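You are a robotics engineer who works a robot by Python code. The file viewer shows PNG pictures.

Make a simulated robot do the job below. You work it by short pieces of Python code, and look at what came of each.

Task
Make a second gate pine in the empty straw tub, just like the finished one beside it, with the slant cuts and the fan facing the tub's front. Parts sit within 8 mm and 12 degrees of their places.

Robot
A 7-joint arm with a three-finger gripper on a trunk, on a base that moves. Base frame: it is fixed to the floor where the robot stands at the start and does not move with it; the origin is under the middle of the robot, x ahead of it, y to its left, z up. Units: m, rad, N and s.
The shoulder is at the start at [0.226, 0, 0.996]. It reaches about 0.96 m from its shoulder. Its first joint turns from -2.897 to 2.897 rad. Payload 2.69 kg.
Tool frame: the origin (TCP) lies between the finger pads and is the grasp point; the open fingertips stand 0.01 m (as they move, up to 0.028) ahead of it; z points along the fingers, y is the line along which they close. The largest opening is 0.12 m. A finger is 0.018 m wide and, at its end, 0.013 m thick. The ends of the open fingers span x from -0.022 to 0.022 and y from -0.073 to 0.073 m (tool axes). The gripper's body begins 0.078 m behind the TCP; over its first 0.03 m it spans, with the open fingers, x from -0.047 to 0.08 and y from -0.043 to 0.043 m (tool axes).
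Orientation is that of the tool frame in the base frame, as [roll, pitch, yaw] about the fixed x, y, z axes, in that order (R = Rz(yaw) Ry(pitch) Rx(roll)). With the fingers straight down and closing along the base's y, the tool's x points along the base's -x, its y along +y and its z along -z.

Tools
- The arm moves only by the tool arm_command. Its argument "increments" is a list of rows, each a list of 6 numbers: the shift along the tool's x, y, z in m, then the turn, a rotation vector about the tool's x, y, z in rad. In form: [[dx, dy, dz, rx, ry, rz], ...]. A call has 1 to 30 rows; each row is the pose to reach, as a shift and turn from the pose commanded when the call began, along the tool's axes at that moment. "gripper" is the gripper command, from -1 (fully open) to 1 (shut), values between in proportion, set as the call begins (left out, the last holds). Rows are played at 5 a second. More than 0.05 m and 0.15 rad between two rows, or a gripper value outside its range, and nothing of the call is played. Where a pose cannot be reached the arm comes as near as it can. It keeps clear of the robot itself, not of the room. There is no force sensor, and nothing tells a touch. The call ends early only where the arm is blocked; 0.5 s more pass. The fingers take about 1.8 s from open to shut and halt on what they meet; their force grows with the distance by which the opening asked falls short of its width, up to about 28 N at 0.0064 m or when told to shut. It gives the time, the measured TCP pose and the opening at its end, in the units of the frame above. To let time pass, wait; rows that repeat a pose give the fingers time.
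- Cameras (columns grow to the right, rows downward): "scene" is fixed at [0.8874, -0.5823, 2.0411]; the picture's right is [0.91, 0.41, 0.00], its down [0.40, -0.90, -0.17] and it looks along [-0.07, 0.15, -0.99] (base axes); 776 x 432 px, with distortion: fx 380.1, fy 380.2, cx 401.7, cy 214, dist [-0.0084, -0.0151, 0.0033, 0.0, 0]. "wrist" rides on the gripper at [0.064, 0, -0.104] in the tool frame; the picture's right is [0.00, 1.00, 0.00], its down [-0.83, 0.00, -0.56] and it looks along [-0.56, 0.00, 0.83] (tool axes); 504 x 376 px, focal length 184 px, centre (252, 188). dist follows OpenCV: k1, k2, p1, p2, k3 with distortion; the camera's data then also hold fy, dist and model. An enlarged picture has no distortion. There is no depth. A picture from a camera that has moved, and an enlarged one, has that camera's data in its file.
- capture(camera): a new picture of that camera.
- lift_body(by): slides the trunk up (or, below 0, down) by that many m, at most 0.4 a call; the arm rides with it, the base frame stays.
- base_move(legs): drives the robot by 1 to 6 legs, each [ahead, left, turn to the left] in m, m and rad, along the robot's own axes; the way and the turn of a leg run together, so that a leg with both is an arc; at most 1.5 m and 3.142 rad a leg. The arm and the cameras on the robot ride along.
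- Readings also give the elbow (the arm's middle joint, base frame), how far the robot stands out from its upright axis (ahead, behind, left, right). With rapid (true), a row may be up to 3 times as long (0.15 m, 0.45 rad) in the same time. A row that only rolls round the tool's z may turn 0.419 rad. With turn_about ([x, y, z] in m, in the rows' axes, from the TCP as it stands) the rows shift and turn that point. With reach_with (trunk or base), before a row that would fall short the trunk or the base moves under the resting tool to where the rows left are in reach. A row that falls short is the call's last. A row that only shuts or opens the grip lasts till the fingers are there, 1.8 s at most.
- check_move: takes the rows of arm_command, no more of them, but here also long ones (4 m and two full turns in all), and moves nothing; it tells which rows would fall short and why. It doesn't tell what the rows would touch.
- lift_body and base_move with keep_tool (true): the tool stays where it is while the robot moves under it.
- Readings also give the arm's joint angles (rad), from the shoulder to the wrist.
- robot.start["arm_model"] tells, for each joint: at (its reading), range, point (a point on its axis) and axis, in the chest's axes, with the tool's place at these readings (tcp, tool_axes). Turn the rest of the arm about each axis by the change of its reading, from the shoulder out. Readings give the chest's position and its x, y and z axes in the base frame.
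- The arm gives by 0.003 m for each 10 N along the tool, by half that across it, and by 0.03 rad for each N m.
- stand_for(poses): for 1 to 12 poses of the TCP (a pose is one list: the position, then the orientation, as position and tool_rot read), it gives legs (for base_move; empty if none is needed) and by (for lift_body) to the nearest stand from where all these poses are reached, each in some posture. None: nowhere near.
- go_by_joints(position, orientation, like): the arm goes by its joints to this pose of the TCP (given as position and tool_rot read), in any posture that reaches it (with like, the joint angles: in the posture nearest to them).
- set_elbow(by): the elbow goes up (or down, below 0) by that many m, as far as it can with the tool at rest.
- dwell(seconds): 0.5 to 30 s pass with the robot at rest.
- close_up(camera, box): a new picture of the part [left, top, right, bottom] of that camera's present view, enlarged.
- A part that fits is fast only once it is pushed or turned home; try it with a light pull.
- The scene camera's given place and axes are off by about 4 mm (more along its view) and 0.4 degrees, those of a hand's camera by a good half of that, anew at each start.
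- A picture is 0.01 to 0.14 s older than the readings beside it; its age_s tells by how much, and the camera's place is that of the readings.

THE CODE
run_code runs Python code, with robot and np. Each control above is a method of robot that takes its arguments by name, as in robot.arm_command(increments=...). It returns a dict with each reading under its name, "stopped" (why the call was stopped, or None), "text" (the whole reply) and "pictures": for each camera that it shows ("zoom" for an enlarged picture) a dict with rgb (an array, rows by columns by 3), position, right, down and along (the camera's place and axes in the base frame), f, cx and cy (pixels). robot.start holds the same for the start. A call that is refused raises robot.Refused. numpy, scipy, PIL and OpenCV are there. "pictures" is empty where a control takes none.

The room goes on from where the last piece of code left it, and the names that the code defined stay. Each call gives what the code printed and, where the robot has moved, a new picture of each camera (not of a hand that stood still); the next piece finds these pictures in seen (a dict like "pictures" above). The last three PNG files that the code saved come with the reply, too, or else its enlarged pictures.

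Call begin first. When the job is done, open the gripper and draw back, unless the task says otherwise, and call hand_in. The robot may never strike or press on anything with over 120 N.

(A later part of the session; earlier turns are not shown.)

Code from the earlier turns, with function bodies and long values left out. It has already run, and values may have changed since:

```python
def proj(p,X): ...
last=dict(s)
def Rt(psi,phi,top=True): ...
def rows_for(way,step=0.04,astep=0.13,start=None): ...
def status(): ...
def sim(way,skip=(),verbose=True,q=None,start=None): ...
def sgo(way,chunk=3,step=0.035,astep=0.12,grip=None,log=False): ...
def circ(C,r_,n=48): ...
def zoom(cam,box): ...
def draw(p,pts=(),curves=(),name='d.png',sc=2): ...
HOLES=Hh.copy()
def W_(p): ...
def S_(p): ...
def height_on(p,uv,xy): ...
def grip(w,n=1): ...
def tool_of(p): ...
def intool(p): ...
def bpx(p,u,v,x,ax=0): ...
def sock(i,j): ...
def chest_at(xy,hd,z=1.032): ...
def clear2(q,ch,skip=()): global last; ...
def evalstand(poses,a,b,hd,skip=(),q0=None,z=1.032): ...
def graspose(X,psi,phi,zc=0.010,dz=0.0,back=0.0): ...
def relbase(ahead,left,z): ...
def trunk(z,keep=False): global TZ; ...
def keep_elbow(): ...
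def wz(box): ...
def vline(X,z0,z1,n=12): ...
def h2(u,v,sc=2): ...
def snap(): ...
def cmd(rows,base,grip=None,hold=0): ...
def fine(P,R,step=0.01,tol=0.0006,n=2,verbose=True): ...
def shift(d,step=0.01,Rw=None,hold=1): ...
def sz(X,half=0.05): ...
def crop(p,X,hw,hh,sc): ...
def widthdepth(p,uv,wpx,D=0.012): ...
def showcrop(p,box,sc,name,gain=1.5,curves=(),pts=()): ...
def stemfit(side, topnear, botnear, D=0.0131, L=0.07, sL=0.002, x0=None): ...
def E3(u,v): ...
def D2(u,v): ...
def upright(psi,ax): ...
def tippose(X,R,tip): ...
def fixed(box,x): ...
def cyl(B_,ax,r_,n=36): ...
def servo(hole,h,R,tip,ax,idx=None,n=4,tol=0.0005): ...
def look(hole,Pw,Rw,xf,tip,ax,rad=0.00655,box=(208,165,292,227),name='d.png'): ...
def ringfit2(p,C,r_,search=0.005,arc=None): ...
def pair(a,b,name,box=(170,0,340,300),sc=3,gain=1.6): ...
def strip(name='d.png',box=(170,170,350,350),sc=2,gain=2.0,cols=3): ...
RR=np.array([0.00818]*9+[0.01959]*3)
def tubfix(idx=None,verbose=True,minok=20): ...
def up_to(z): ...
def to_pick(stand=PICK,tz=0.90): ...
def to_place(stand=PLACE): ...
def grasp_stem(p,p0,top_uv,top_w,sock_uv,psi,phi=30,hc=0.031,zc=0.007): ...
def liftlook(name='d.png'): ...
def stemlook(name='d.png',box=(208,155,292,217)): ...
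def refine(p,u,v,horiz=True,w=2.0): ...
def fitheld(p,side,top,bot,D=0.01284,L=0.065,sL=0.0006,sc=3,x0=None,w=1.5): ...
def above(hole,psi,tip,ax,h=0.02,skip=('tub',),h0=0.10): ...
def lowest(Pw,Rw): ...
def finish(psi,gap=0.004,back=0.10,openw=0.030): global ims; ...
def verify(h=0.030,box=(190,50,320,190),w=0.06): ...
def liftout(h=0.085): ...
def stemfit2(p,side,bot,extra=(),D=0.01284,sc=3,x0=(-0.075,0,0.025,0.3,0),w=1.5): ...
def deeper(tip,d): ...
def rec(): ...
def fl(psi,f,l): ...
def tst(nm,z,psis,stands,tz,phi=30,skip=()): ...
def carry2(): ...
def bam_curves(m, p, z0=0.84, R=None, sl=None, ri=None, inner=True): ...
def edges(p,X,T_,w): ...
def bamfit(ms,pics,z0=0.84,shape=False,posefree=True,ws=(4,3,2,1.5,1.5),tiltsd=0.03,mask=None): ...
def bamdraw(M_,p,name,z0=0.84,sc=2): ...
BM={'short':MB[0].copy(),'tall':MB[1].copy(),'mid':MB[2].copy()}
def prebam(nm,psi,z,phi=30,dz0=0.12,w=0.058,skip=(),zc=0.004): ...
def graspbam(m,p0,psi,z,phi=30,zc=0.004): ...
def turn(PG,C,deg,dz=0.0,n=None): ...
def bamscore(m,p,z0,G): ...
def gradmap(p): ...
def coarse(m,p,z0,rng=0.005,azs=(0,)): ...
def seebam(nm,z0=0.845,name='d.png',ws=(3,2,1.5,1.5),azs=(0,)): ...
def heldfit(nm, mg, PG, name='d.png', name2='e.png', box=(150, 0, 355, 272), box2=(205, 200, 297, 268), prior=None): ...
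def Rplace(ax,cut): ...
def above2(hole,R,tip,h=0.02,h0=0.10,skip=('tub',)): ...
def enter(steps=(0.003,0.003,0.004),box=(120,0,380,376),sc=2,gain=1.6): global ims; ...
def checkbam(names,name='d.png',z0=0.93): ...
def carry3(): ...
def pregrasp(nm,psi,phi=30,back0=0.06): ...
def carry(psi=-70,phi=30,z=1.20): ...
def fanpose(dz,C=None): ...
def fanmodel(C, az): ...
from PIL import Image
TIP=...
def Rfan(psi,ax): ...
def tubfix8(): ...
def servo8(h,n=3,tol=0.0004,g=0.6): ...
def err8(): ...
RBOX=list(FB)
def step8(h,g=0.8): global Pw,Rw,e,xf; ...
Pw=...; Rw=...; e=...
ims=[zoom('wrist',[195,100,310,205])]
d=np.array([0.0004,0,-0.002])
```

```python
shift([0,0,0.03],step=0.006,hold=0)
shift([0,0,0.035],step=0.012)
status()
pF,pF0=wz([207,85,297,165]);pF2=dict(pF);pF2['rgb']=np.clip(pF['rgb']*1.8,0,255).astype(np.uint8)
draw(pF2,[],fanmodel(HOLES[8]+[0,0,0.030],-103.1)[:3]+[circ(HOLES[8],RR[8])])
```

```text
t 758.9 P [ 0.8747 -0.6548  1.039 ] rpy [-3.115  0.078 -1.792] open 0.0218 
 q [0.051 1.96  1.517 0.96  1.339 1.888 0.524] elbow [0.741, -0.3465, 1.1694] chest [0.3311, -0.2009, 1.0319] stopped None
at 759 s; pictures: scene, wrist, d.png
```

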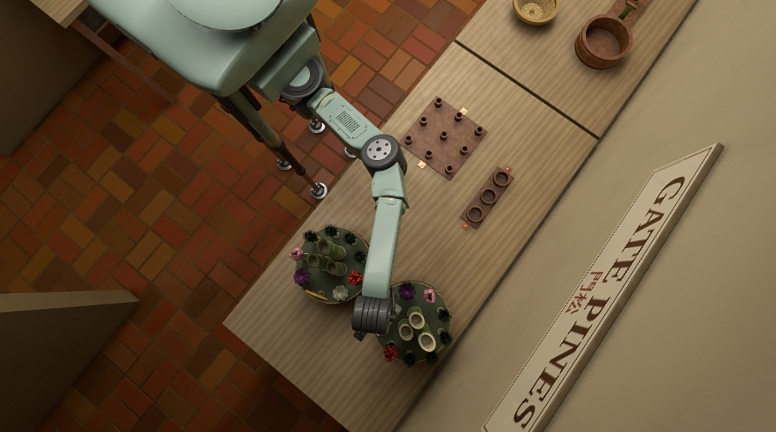

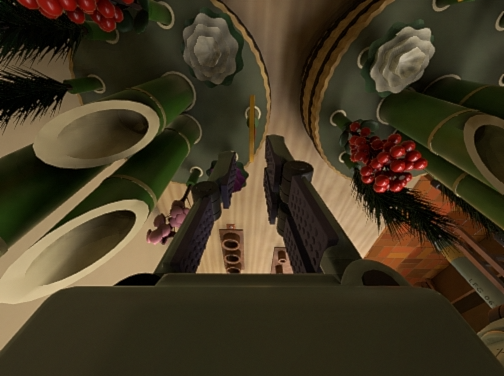

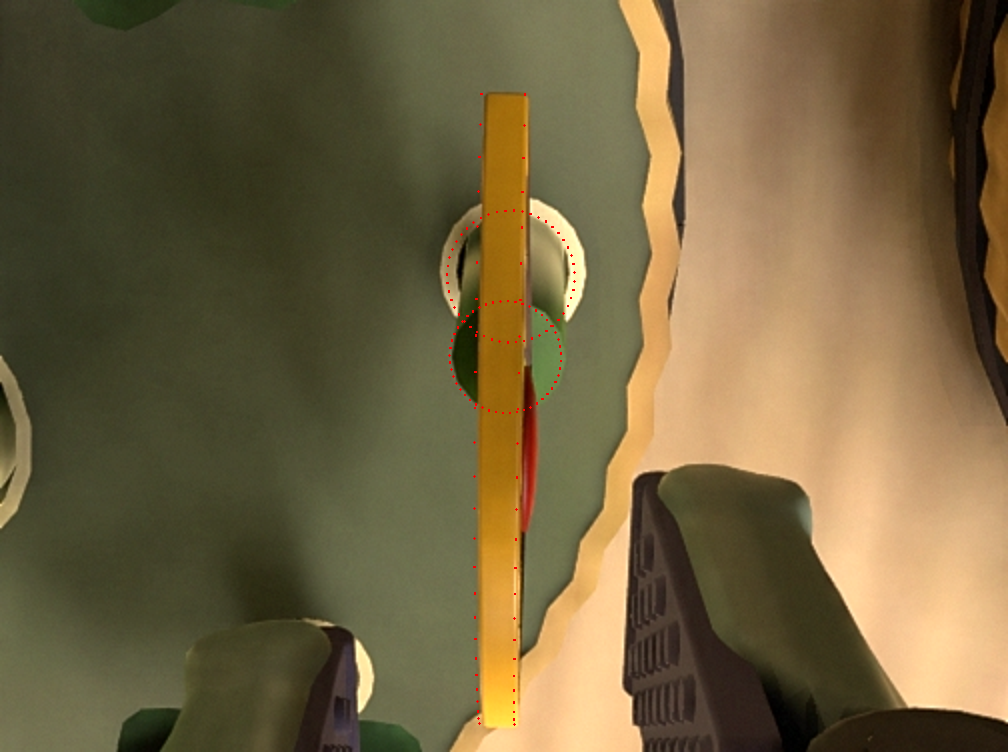

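```python
P,R=tool_of(snap())
way=[(np.array([0.862,-0.62,1.04]),None),(np.array([0.862,-0.40,1.04]),None)]
q,e_,w=sim(way,skip=('r_fan',))
if e_<0.002 and w[0]>0.02: sgo(way,chunk=3,step=0.025)
status()
pa=S_(zoom('scene',[355,268,470,378]));pb=S_(zoom('scene',[275,212,390,322]))
Image.fromarray(np.clip(pa['rgb']*1.7,0,255).astype(np.uint8)).resize((pa['rgb'].shape[1]*2,pa['rgb'].shape[0]*2),Image.LANCZOS).save('a.png')
Image.fromarray(np.clip(pb['rgb']*1.7,0,255).astype(np.uint8)).resize((pb['rgb'].shape[1]*2,pb['rgb'].shape[0]*2),Image.LANCZOS).save('b.png')
```

```text
sim: err 0.0 clear (0.048, 'hand', 't9') q [-0.76  2.    1.29  1.71  1.16  1.82  0.52] elbow [ 0.72 -0.09  1.19]
t 762.9 P [ 0.861  -0.3978  1.0403] rpy [-3.11   0.081 -1.789] open 0.0218 
 q [-0.749  1.943  1.244  1.723  1.208  1.869  0.489] elbow [0.7324, -0.0862, 1.1723] chest [0.331, -0.2009, 1.0319] stopped None
at 763 s; pictures: scene, wrist, a.png, b.png
```

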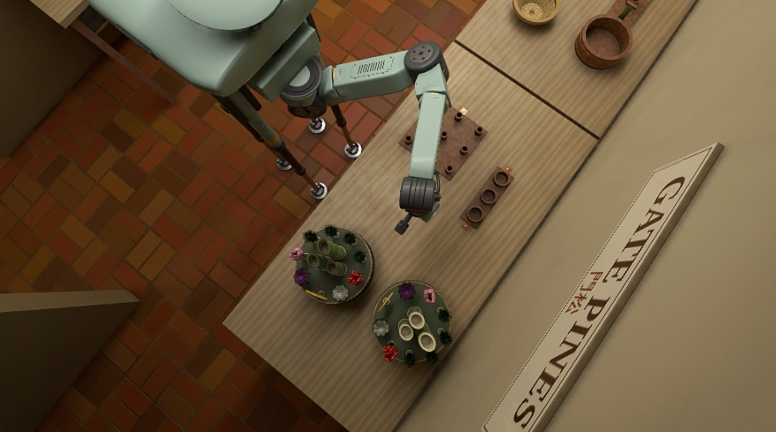

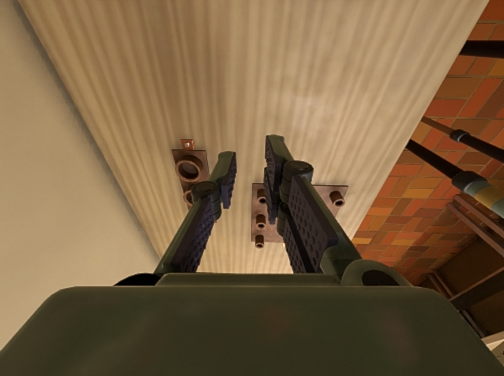

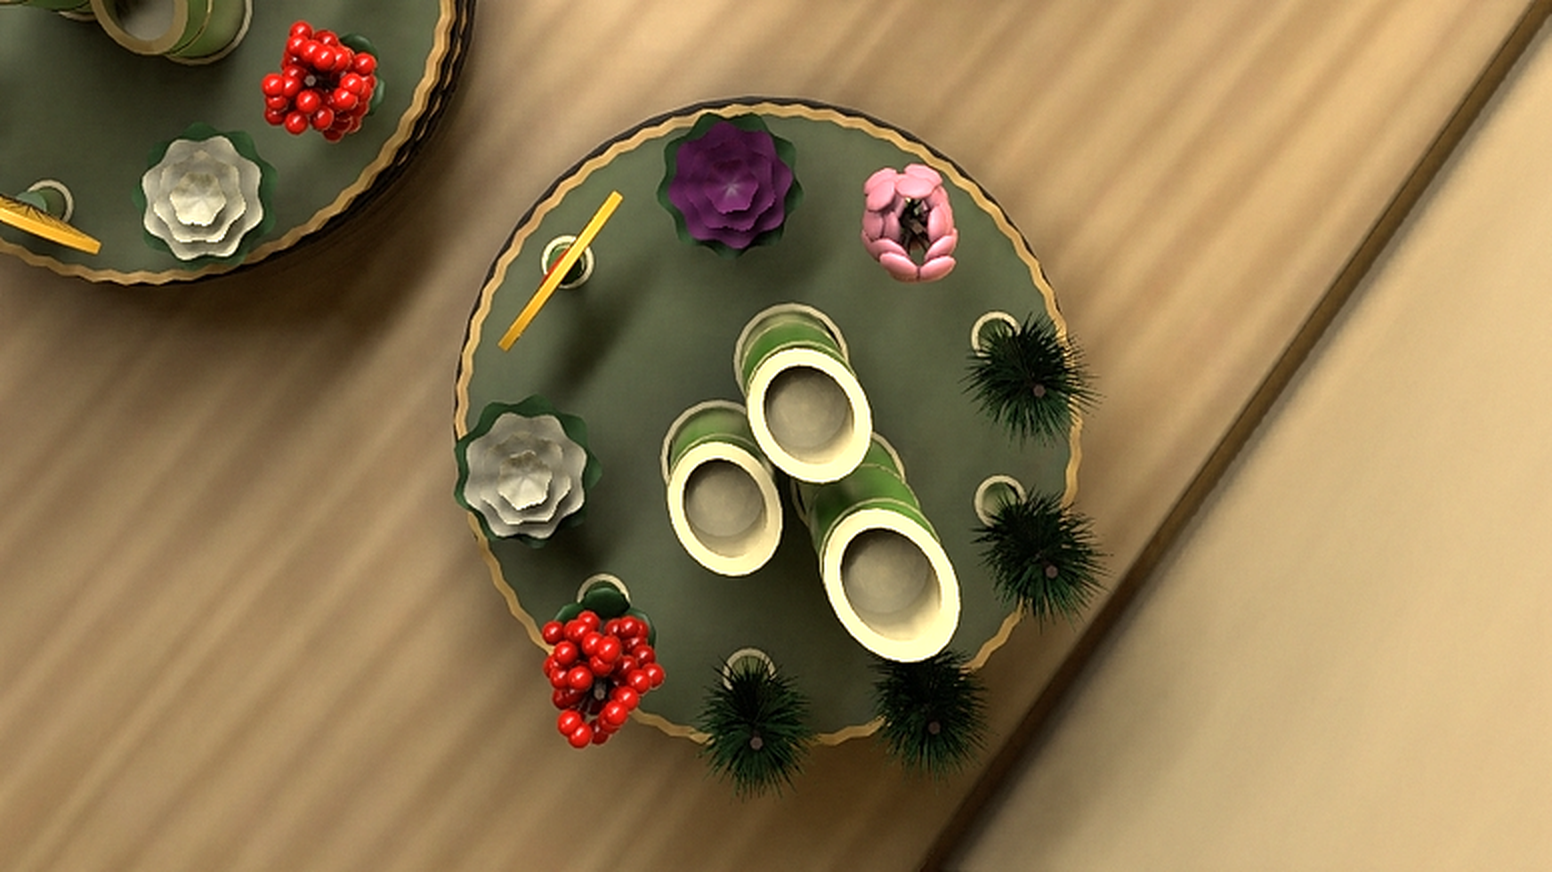

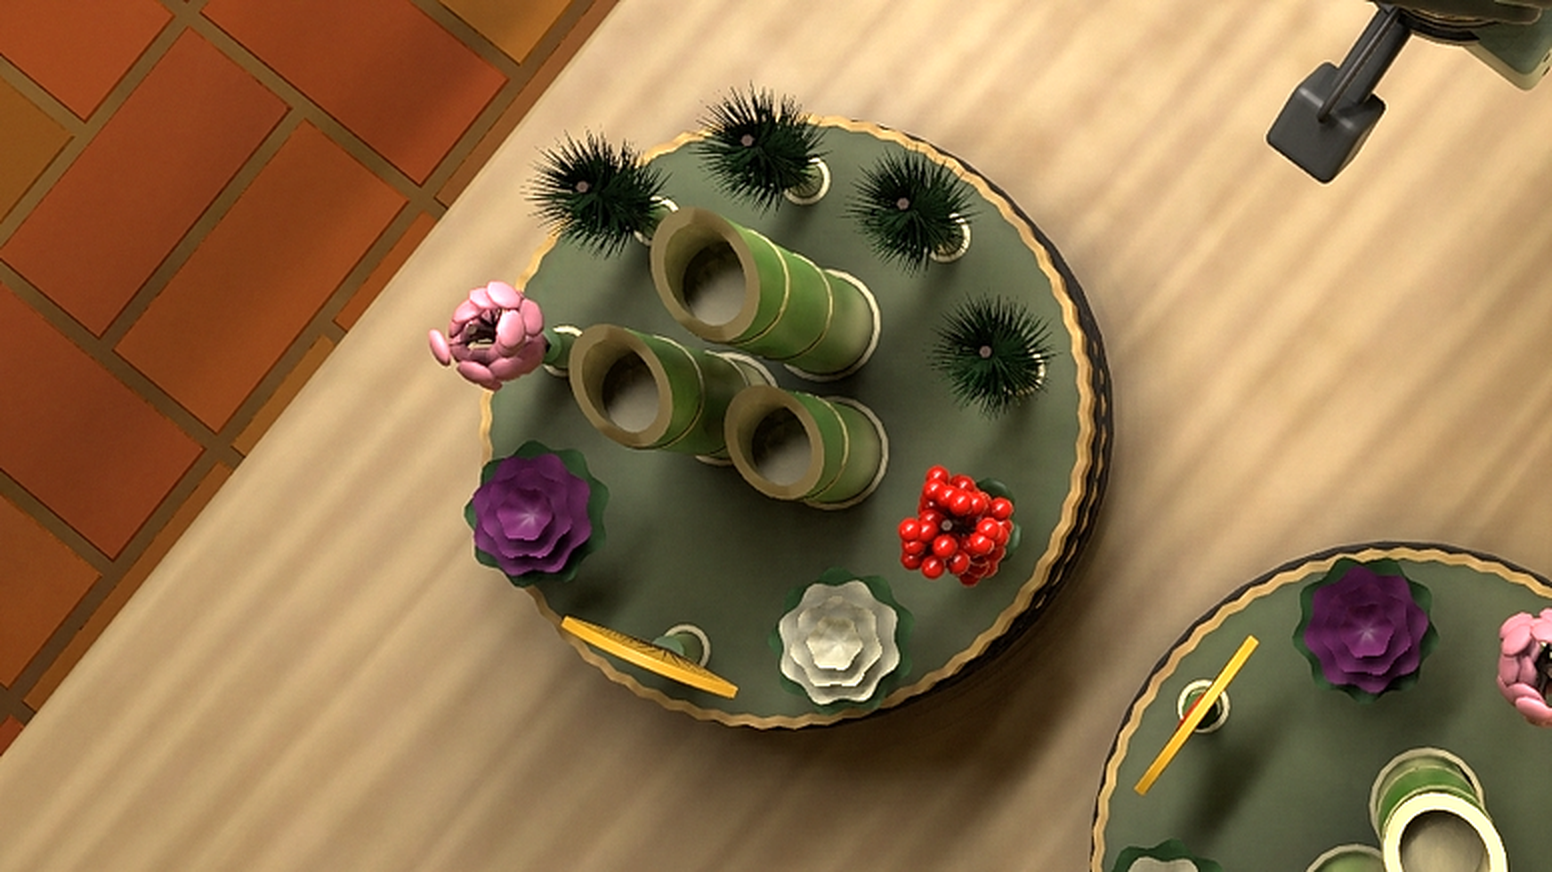

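```python
print(BM)
way=[(np.array([0.87,-0.40,1.04]),Rt(-85,55))]
q,e_,w=sim(way,skip=('r_fan',))
if e_<0.002 and w[0]>0.04:
    sgo(way,chunk=3,step=0.025)
    grip(0.12,9)
status()
p0=snap();Image.fromarray(np.clip(p0['rgb']*1.5,0,255).astype(np.uint8)).resize((1512,1128),Image.LANCZOS).save('a.png')
```

```text
{'short': array([ 0.9536, -0.6993,  1.031 ,  2.913 ,  0.    ,  0.    ]), 'tall': array([ 0.9995, -0.688 ,  1.131 ,  2.913 ,  0.    ,  0.    ]), 'mid': array([ 0.9634, -0.6574,  1.082 ,  2.913 ,  0.    ,  0.    ])}
sim: err 0.0 clear (0.125, 'cam', 'model') q [-1.19  2.    1.32  1.9   0.79  1.11  0.53] elbow [0.64 0.02 1.19]
t 770.6 P [ 0.8703 -0.4006  1.0402] rpy [ 3.14  -0.609 -1.481] open 0.1197 
 q [-1.15   1.89   1.255  1.897  0.909  1.194  0.443] elbow [0.6613, 0.0286, 1.1572] chest [0.3301, -0.2001, 1.0313] stopped None
at 771 s; pictures: scene, wrist, a.png
```

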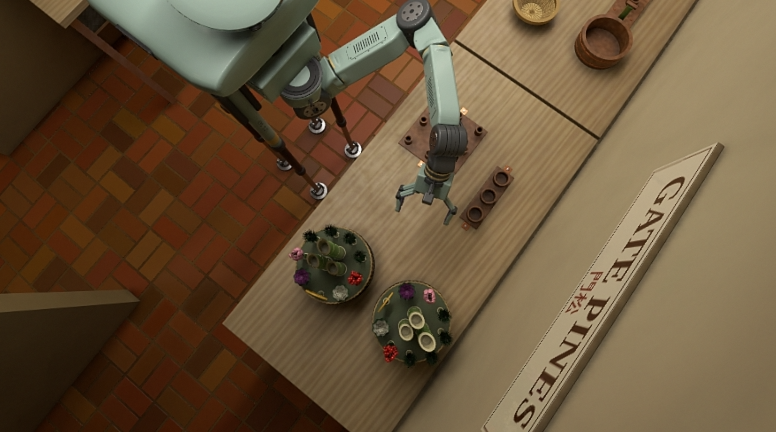

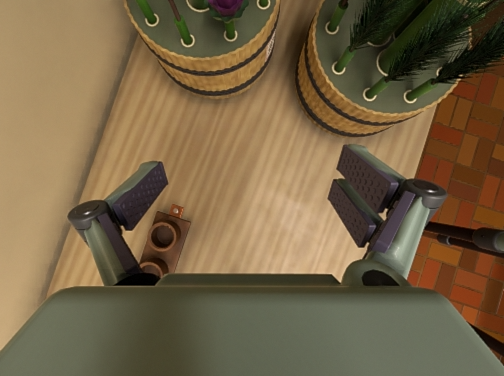

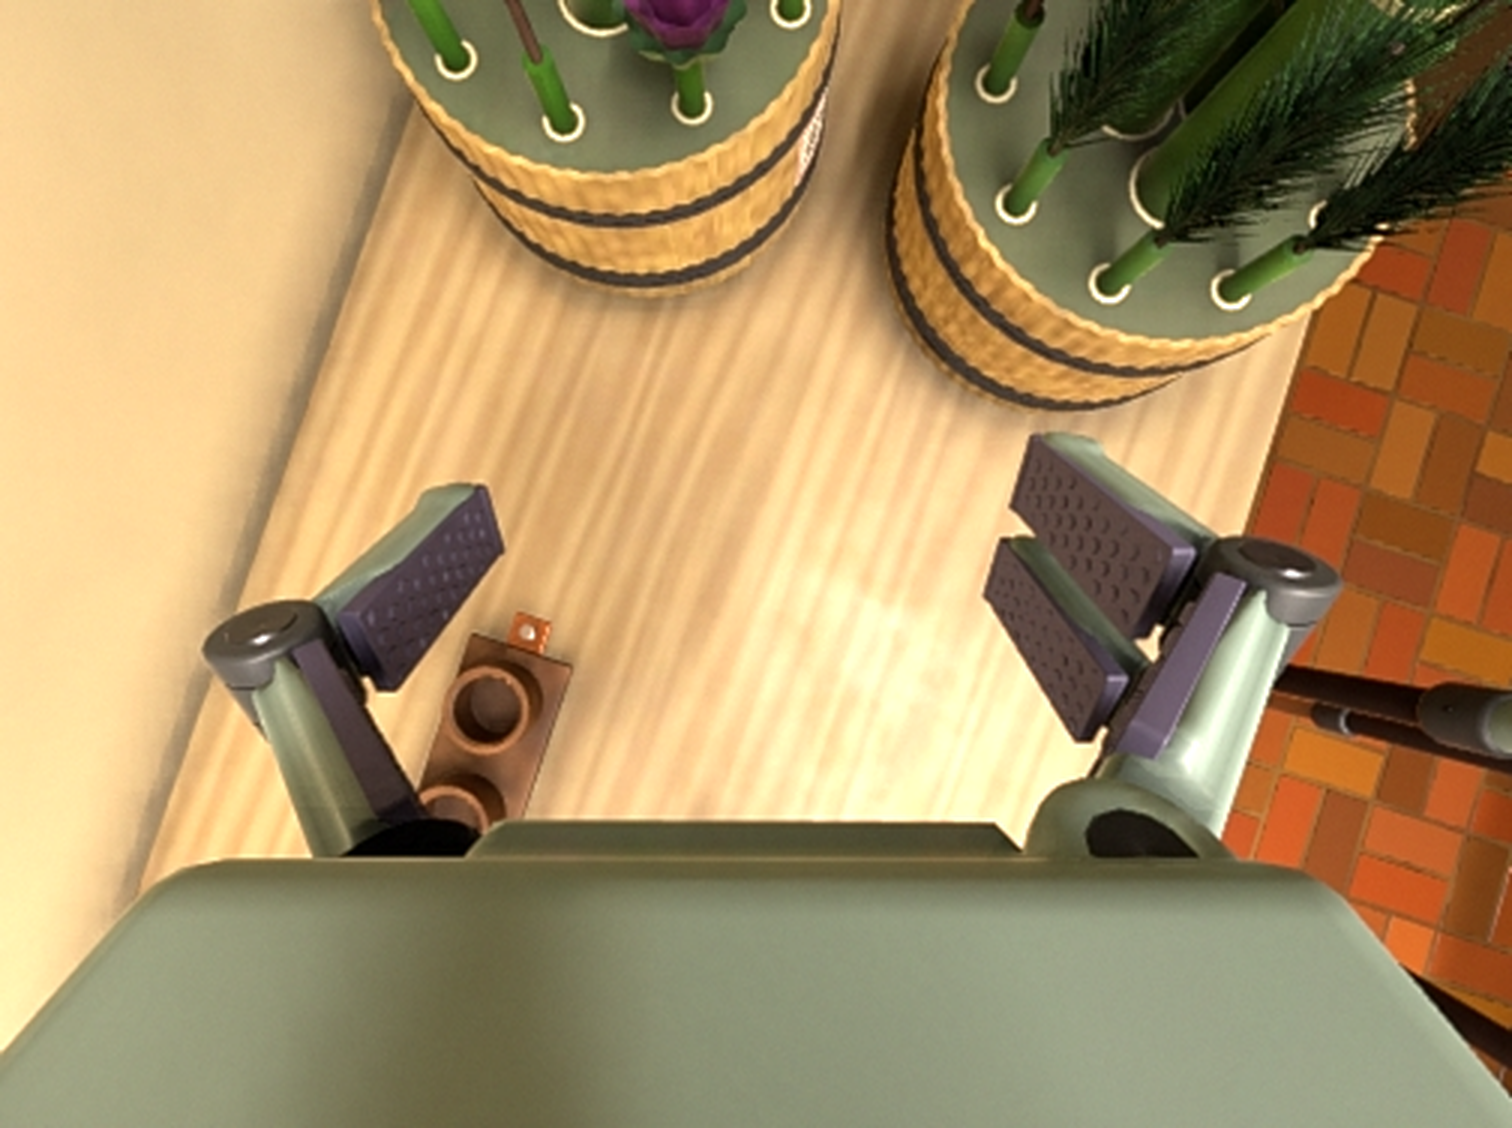

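```python
way=[(np.array([0.87,-0.40,1.07]),Rt(-85,22))]
q,e_,w=sim(way,skip=('r_fan',))
if e_<0.002 and w[0]>0.04:
    sgo(way,chunk=3,step=0.025)
status()
pz=zoom('wrist',[90,0,420,200]);Image.fromarray(np.clip(pz['rgb']*1.4,0,255).astype(np.uint8)).resize((1512,1128),Image.LANCZOS).save('a.png')
```

```text
sim: err 0.0 clear (0.198, 'cam', 'model') q [-1.4   1.99  1.48  2.02  0.07  0.68  1.24] elbow [0.59 0.06 1.18]
t 773.7 P [ 0.87   -0.399   1.0704] rpy [-3.135 -1.188 -1.492] open 0.1198 
 q [-1.374  1.801  1.367  2.016  0.412  0.73   0.956] elbow [0.6034, 0.0801, 1.1202] chest [0.3297, -0.2003, 1.0295] stopped None
at 774 s; pictures: scene, wrist, a.png
```

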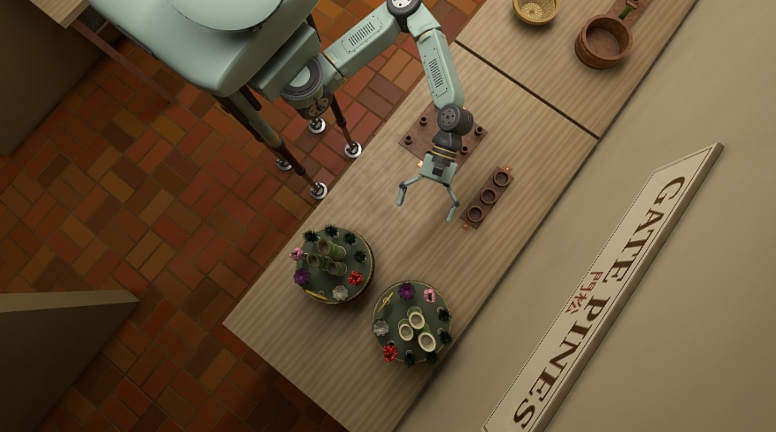

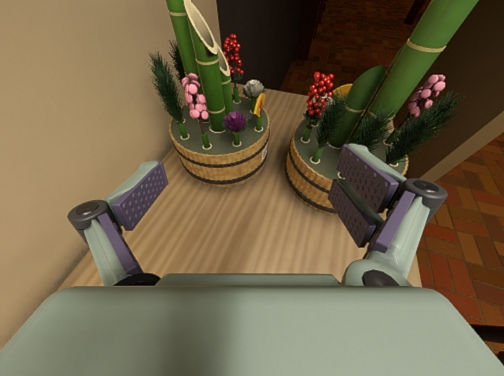

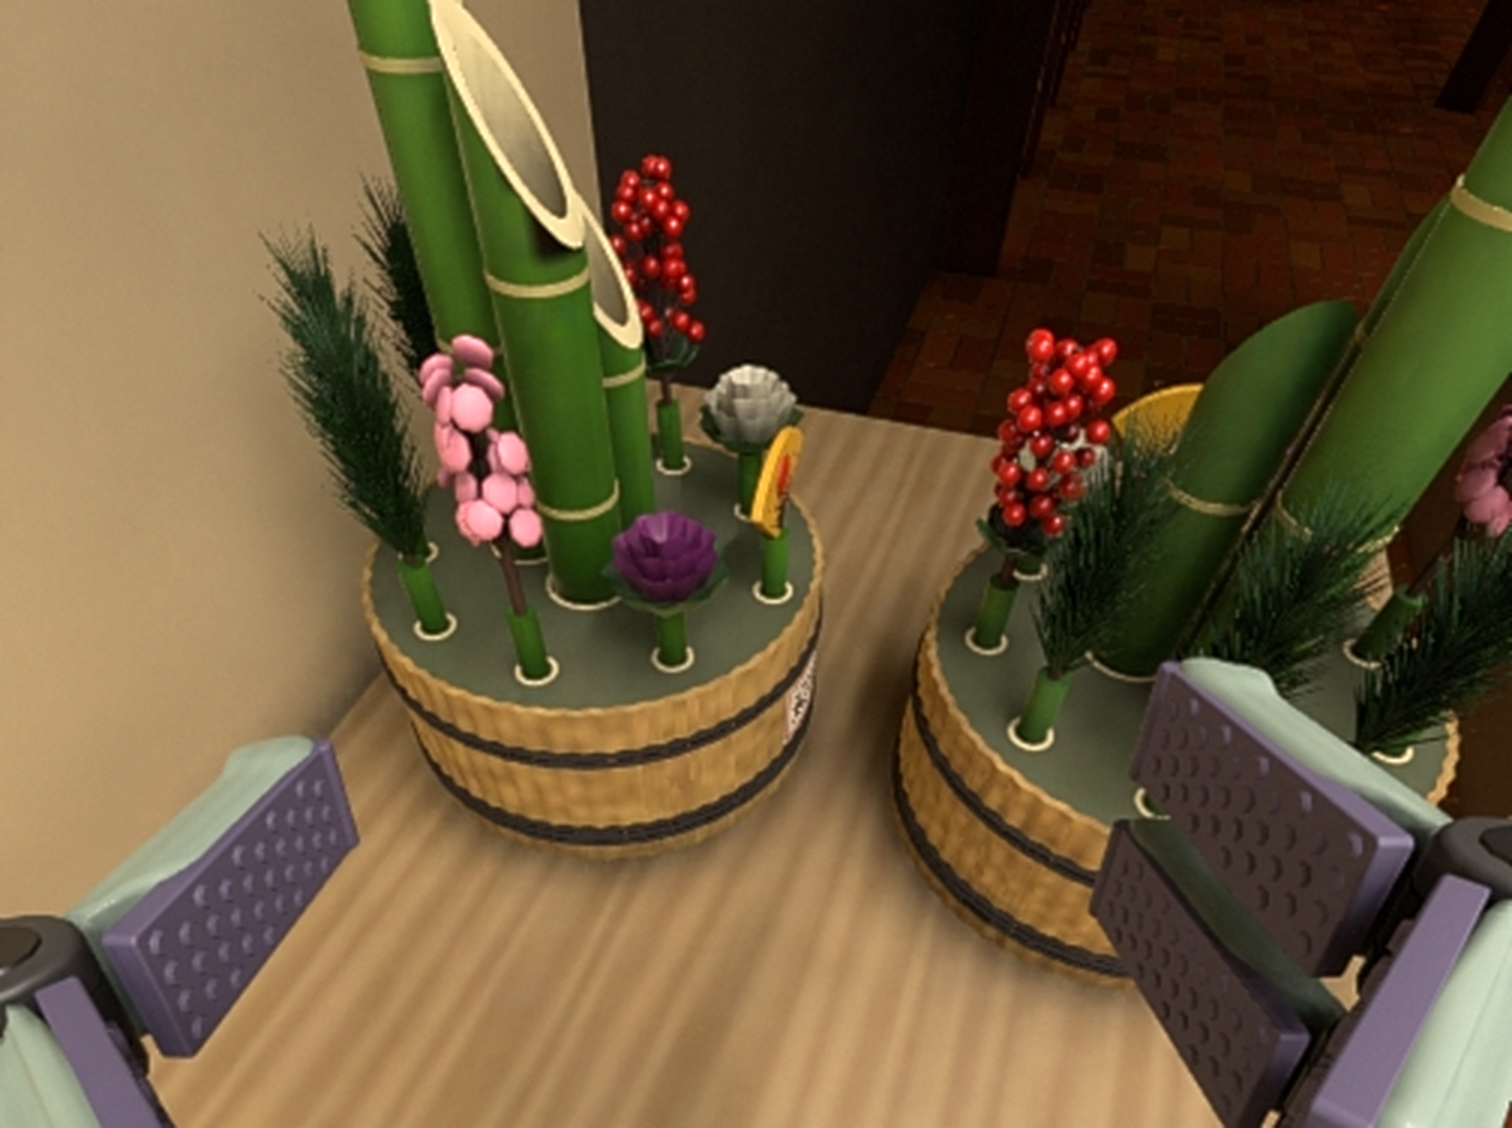

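```python
pa=S_(zoom('scene',[365,273,460,372]));pa2=dict(pa);pa2['rgb']=np.clip(pa['rgb']*1.5,0,255).astype(np.uint8)
try:
    M_,_,_=bamfit(np.array([coarse(BM[n],pa,0.93,0.004) for n in BM]),[pa],z0=0.93,posefree=False,tiltsd=0.02,ws=(3,2,1.5,1.5))
    for n,m in zip(BM,M_): print(n,m[:3],np.degrees(m[3]))
except Exception as ex: print(ex)
cv=[bam_curves(BM[n],pa,0.93)[0] for n in BM]+fanmodel(HOLES[8]+[0,0,0.030],-103.1)[:2]+[circ(HOLES[i],RR[i],24) for i in range(9)]
draw(pa2,[],cv,'a.png')
pw,_=wz([160,50,280,160]);pw2=dict(pw);pw2['rgb']=np.clip(pw['rgb']*1.4,0,255).astype(np.uint8)
draw(pw2,[],[circ(HOLES[i],RR[i],16) for i in range(9)]+[circ(HOLES[i]+[0,0,0.030],0.0064,16) for i in range(9)],'b.png')
```

```text
rms 0.63 n 384 shape [0.0178 1.6737 0.0133]
  rim centre [ 0.954  -0.6992  1.0357] azimuth 166.0 tilt deg [0.13 0.44]
  rim centre [ 0.9986 -0.6862  1.1428] azimuth 167.2 tilt deg [-0.24  0.16]
  rim centre [ 0.9619 -0.657   1.0962] azimuth 176.0 tilt deg [-0.3  -0.17]
short [ 0.954  -0.6992  1.0357] 165.95777015906395
tall [ 0.9986 -0.6862  1.1428] 167.24568805303537
mid [ 0.9619 -0.657   1.0962] 176.02372685736145
at 774 s; pictures: a.png, b.png
```

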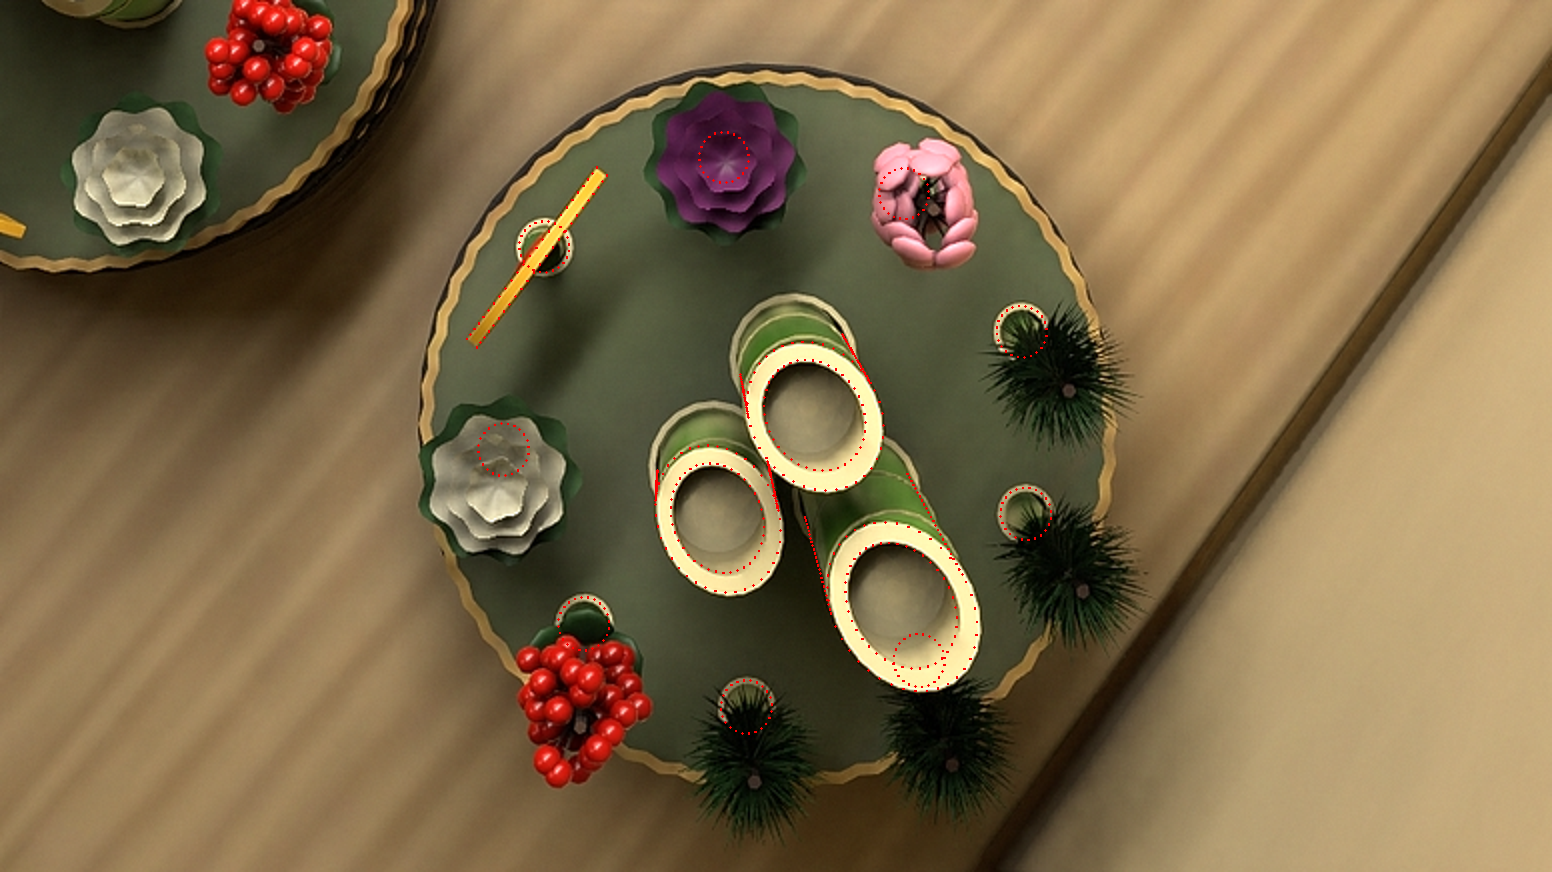

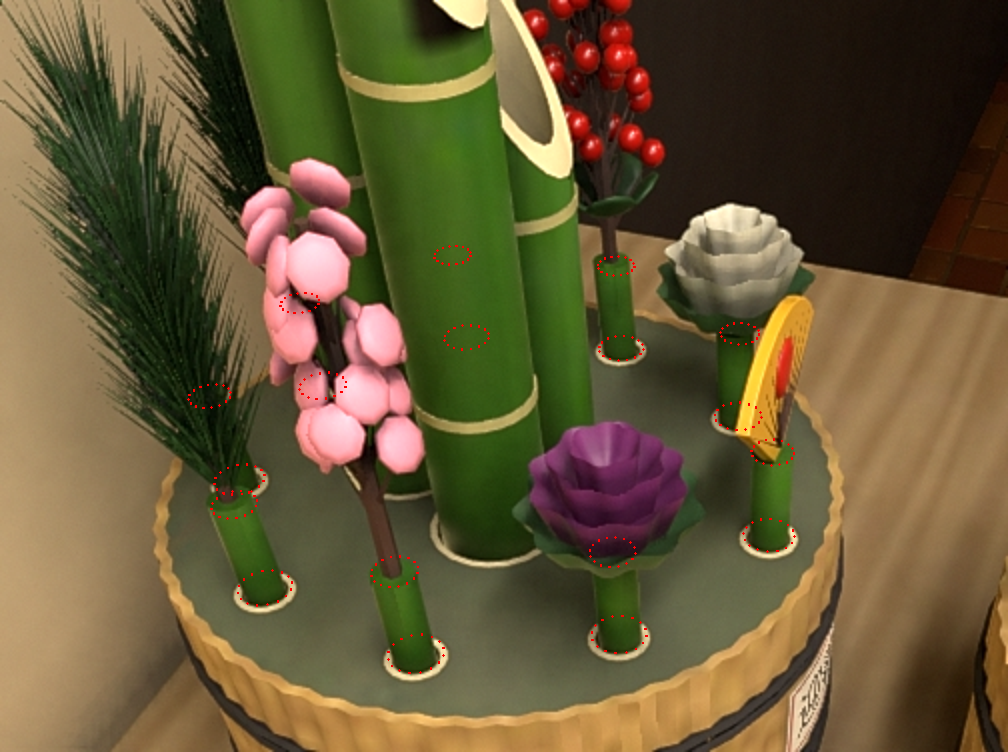

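```python
way=[(np.array([0.82,-0.40,1.16]),Rt(-68,20))]
q,e_,w=sim(way,skip=('r_fan',))
if e_<0.002 and w[0]>0.04:
    sgo(way,chunk=3,step=0.025)
status()
pc=W_(snap());uv=np.concatenate([proj(pc,bam_curves(BM[n],pc,0.99)[0]) for n in BM])
box=[max(0,uv[:,0].min()-15),max(0,uv[:,1].min()-10),min(504,uv[:,0].max()+15),min(275,uv[:,1].max()+15)]
pw,_=wz(box)
M_,_,_=bamfit(np.array([coarse(BM[n],pw,0.99,0.004) for n in BM]),[pw],z0=0.99,posefree=False,tiltsd=0.02,ws=(3,2,1.5,1.5));bamdraw(M_,pw,'d.png',0.99)
```

```text
sim: err 0.0 clear (0.216, 'hand', 'model') q [-1.63  2.01  1.09  2.24  0.47  0.46  0.49] elbow [0.51 0.09 1.2 ]
t 779.0 P [ 0.8206 -0.3986  1.1594] rpy [-3.138 -1.218 -1.191] open 0.1199 
 q [-1.532  1.848  1.031  2.241  0.824  0.581  0.194] elbow [0.5464, 0.0992, 1.1458] chest [0.3321, -0.2009, 1.0304] stopped None
rms 0.68 n 329 shape [0.0178 1.6737 0.0133]
  rim centre [ 0.9548 -0.7011  1.0289] azimuth 167.3 tilt deg [-0.95 -0.05]
  rim centre [ 0.9993 -0.6869  1.1303] azimuth 165.2 tilt deg [ 0.76 -1.81]
  rim centre [ 0.9619 -0.6558  1.0814] azimuth 168.6 tilt deg [ 0.75 -1.47]
at 779 s; pictures: scene, wrist, d.png
```

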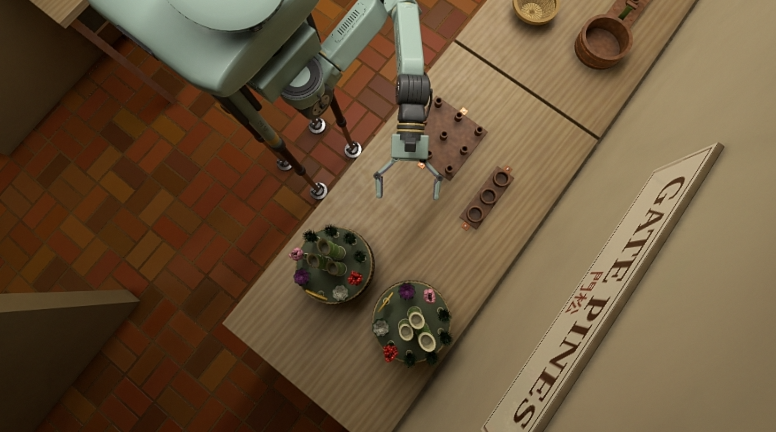

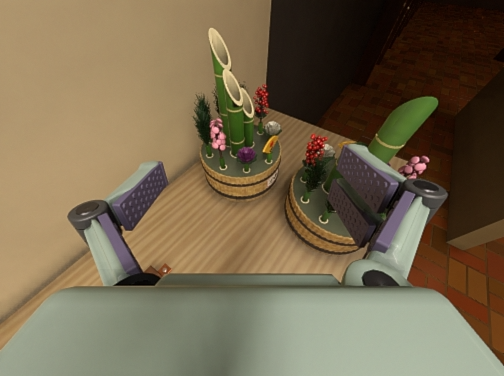

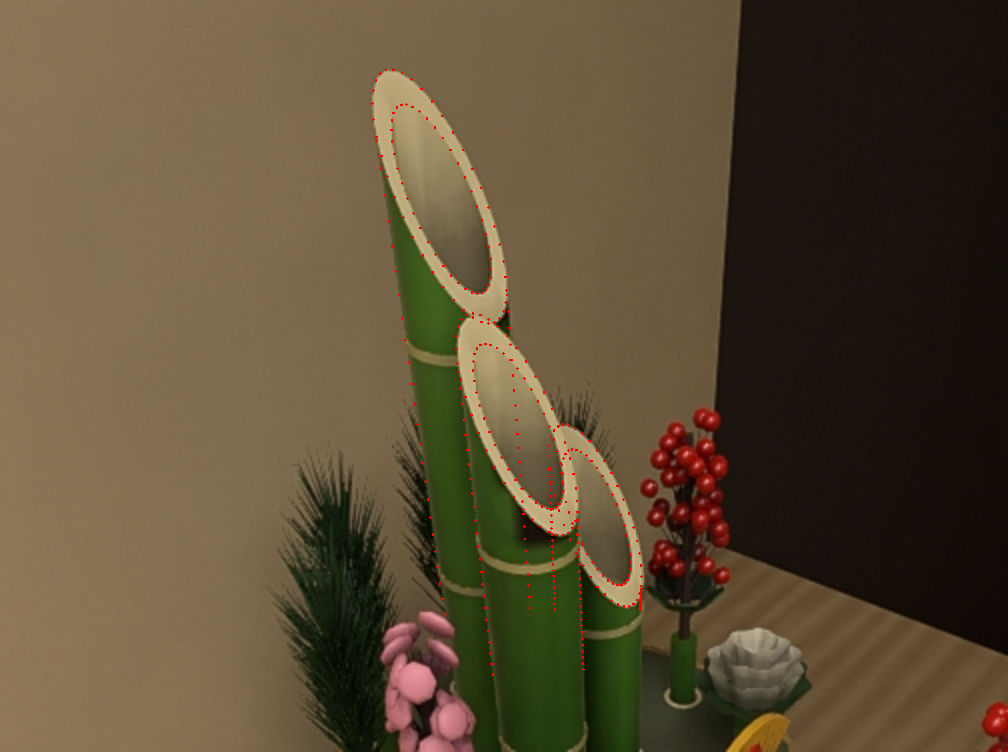

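Request:
hand_in()

```text
Handed in.
```

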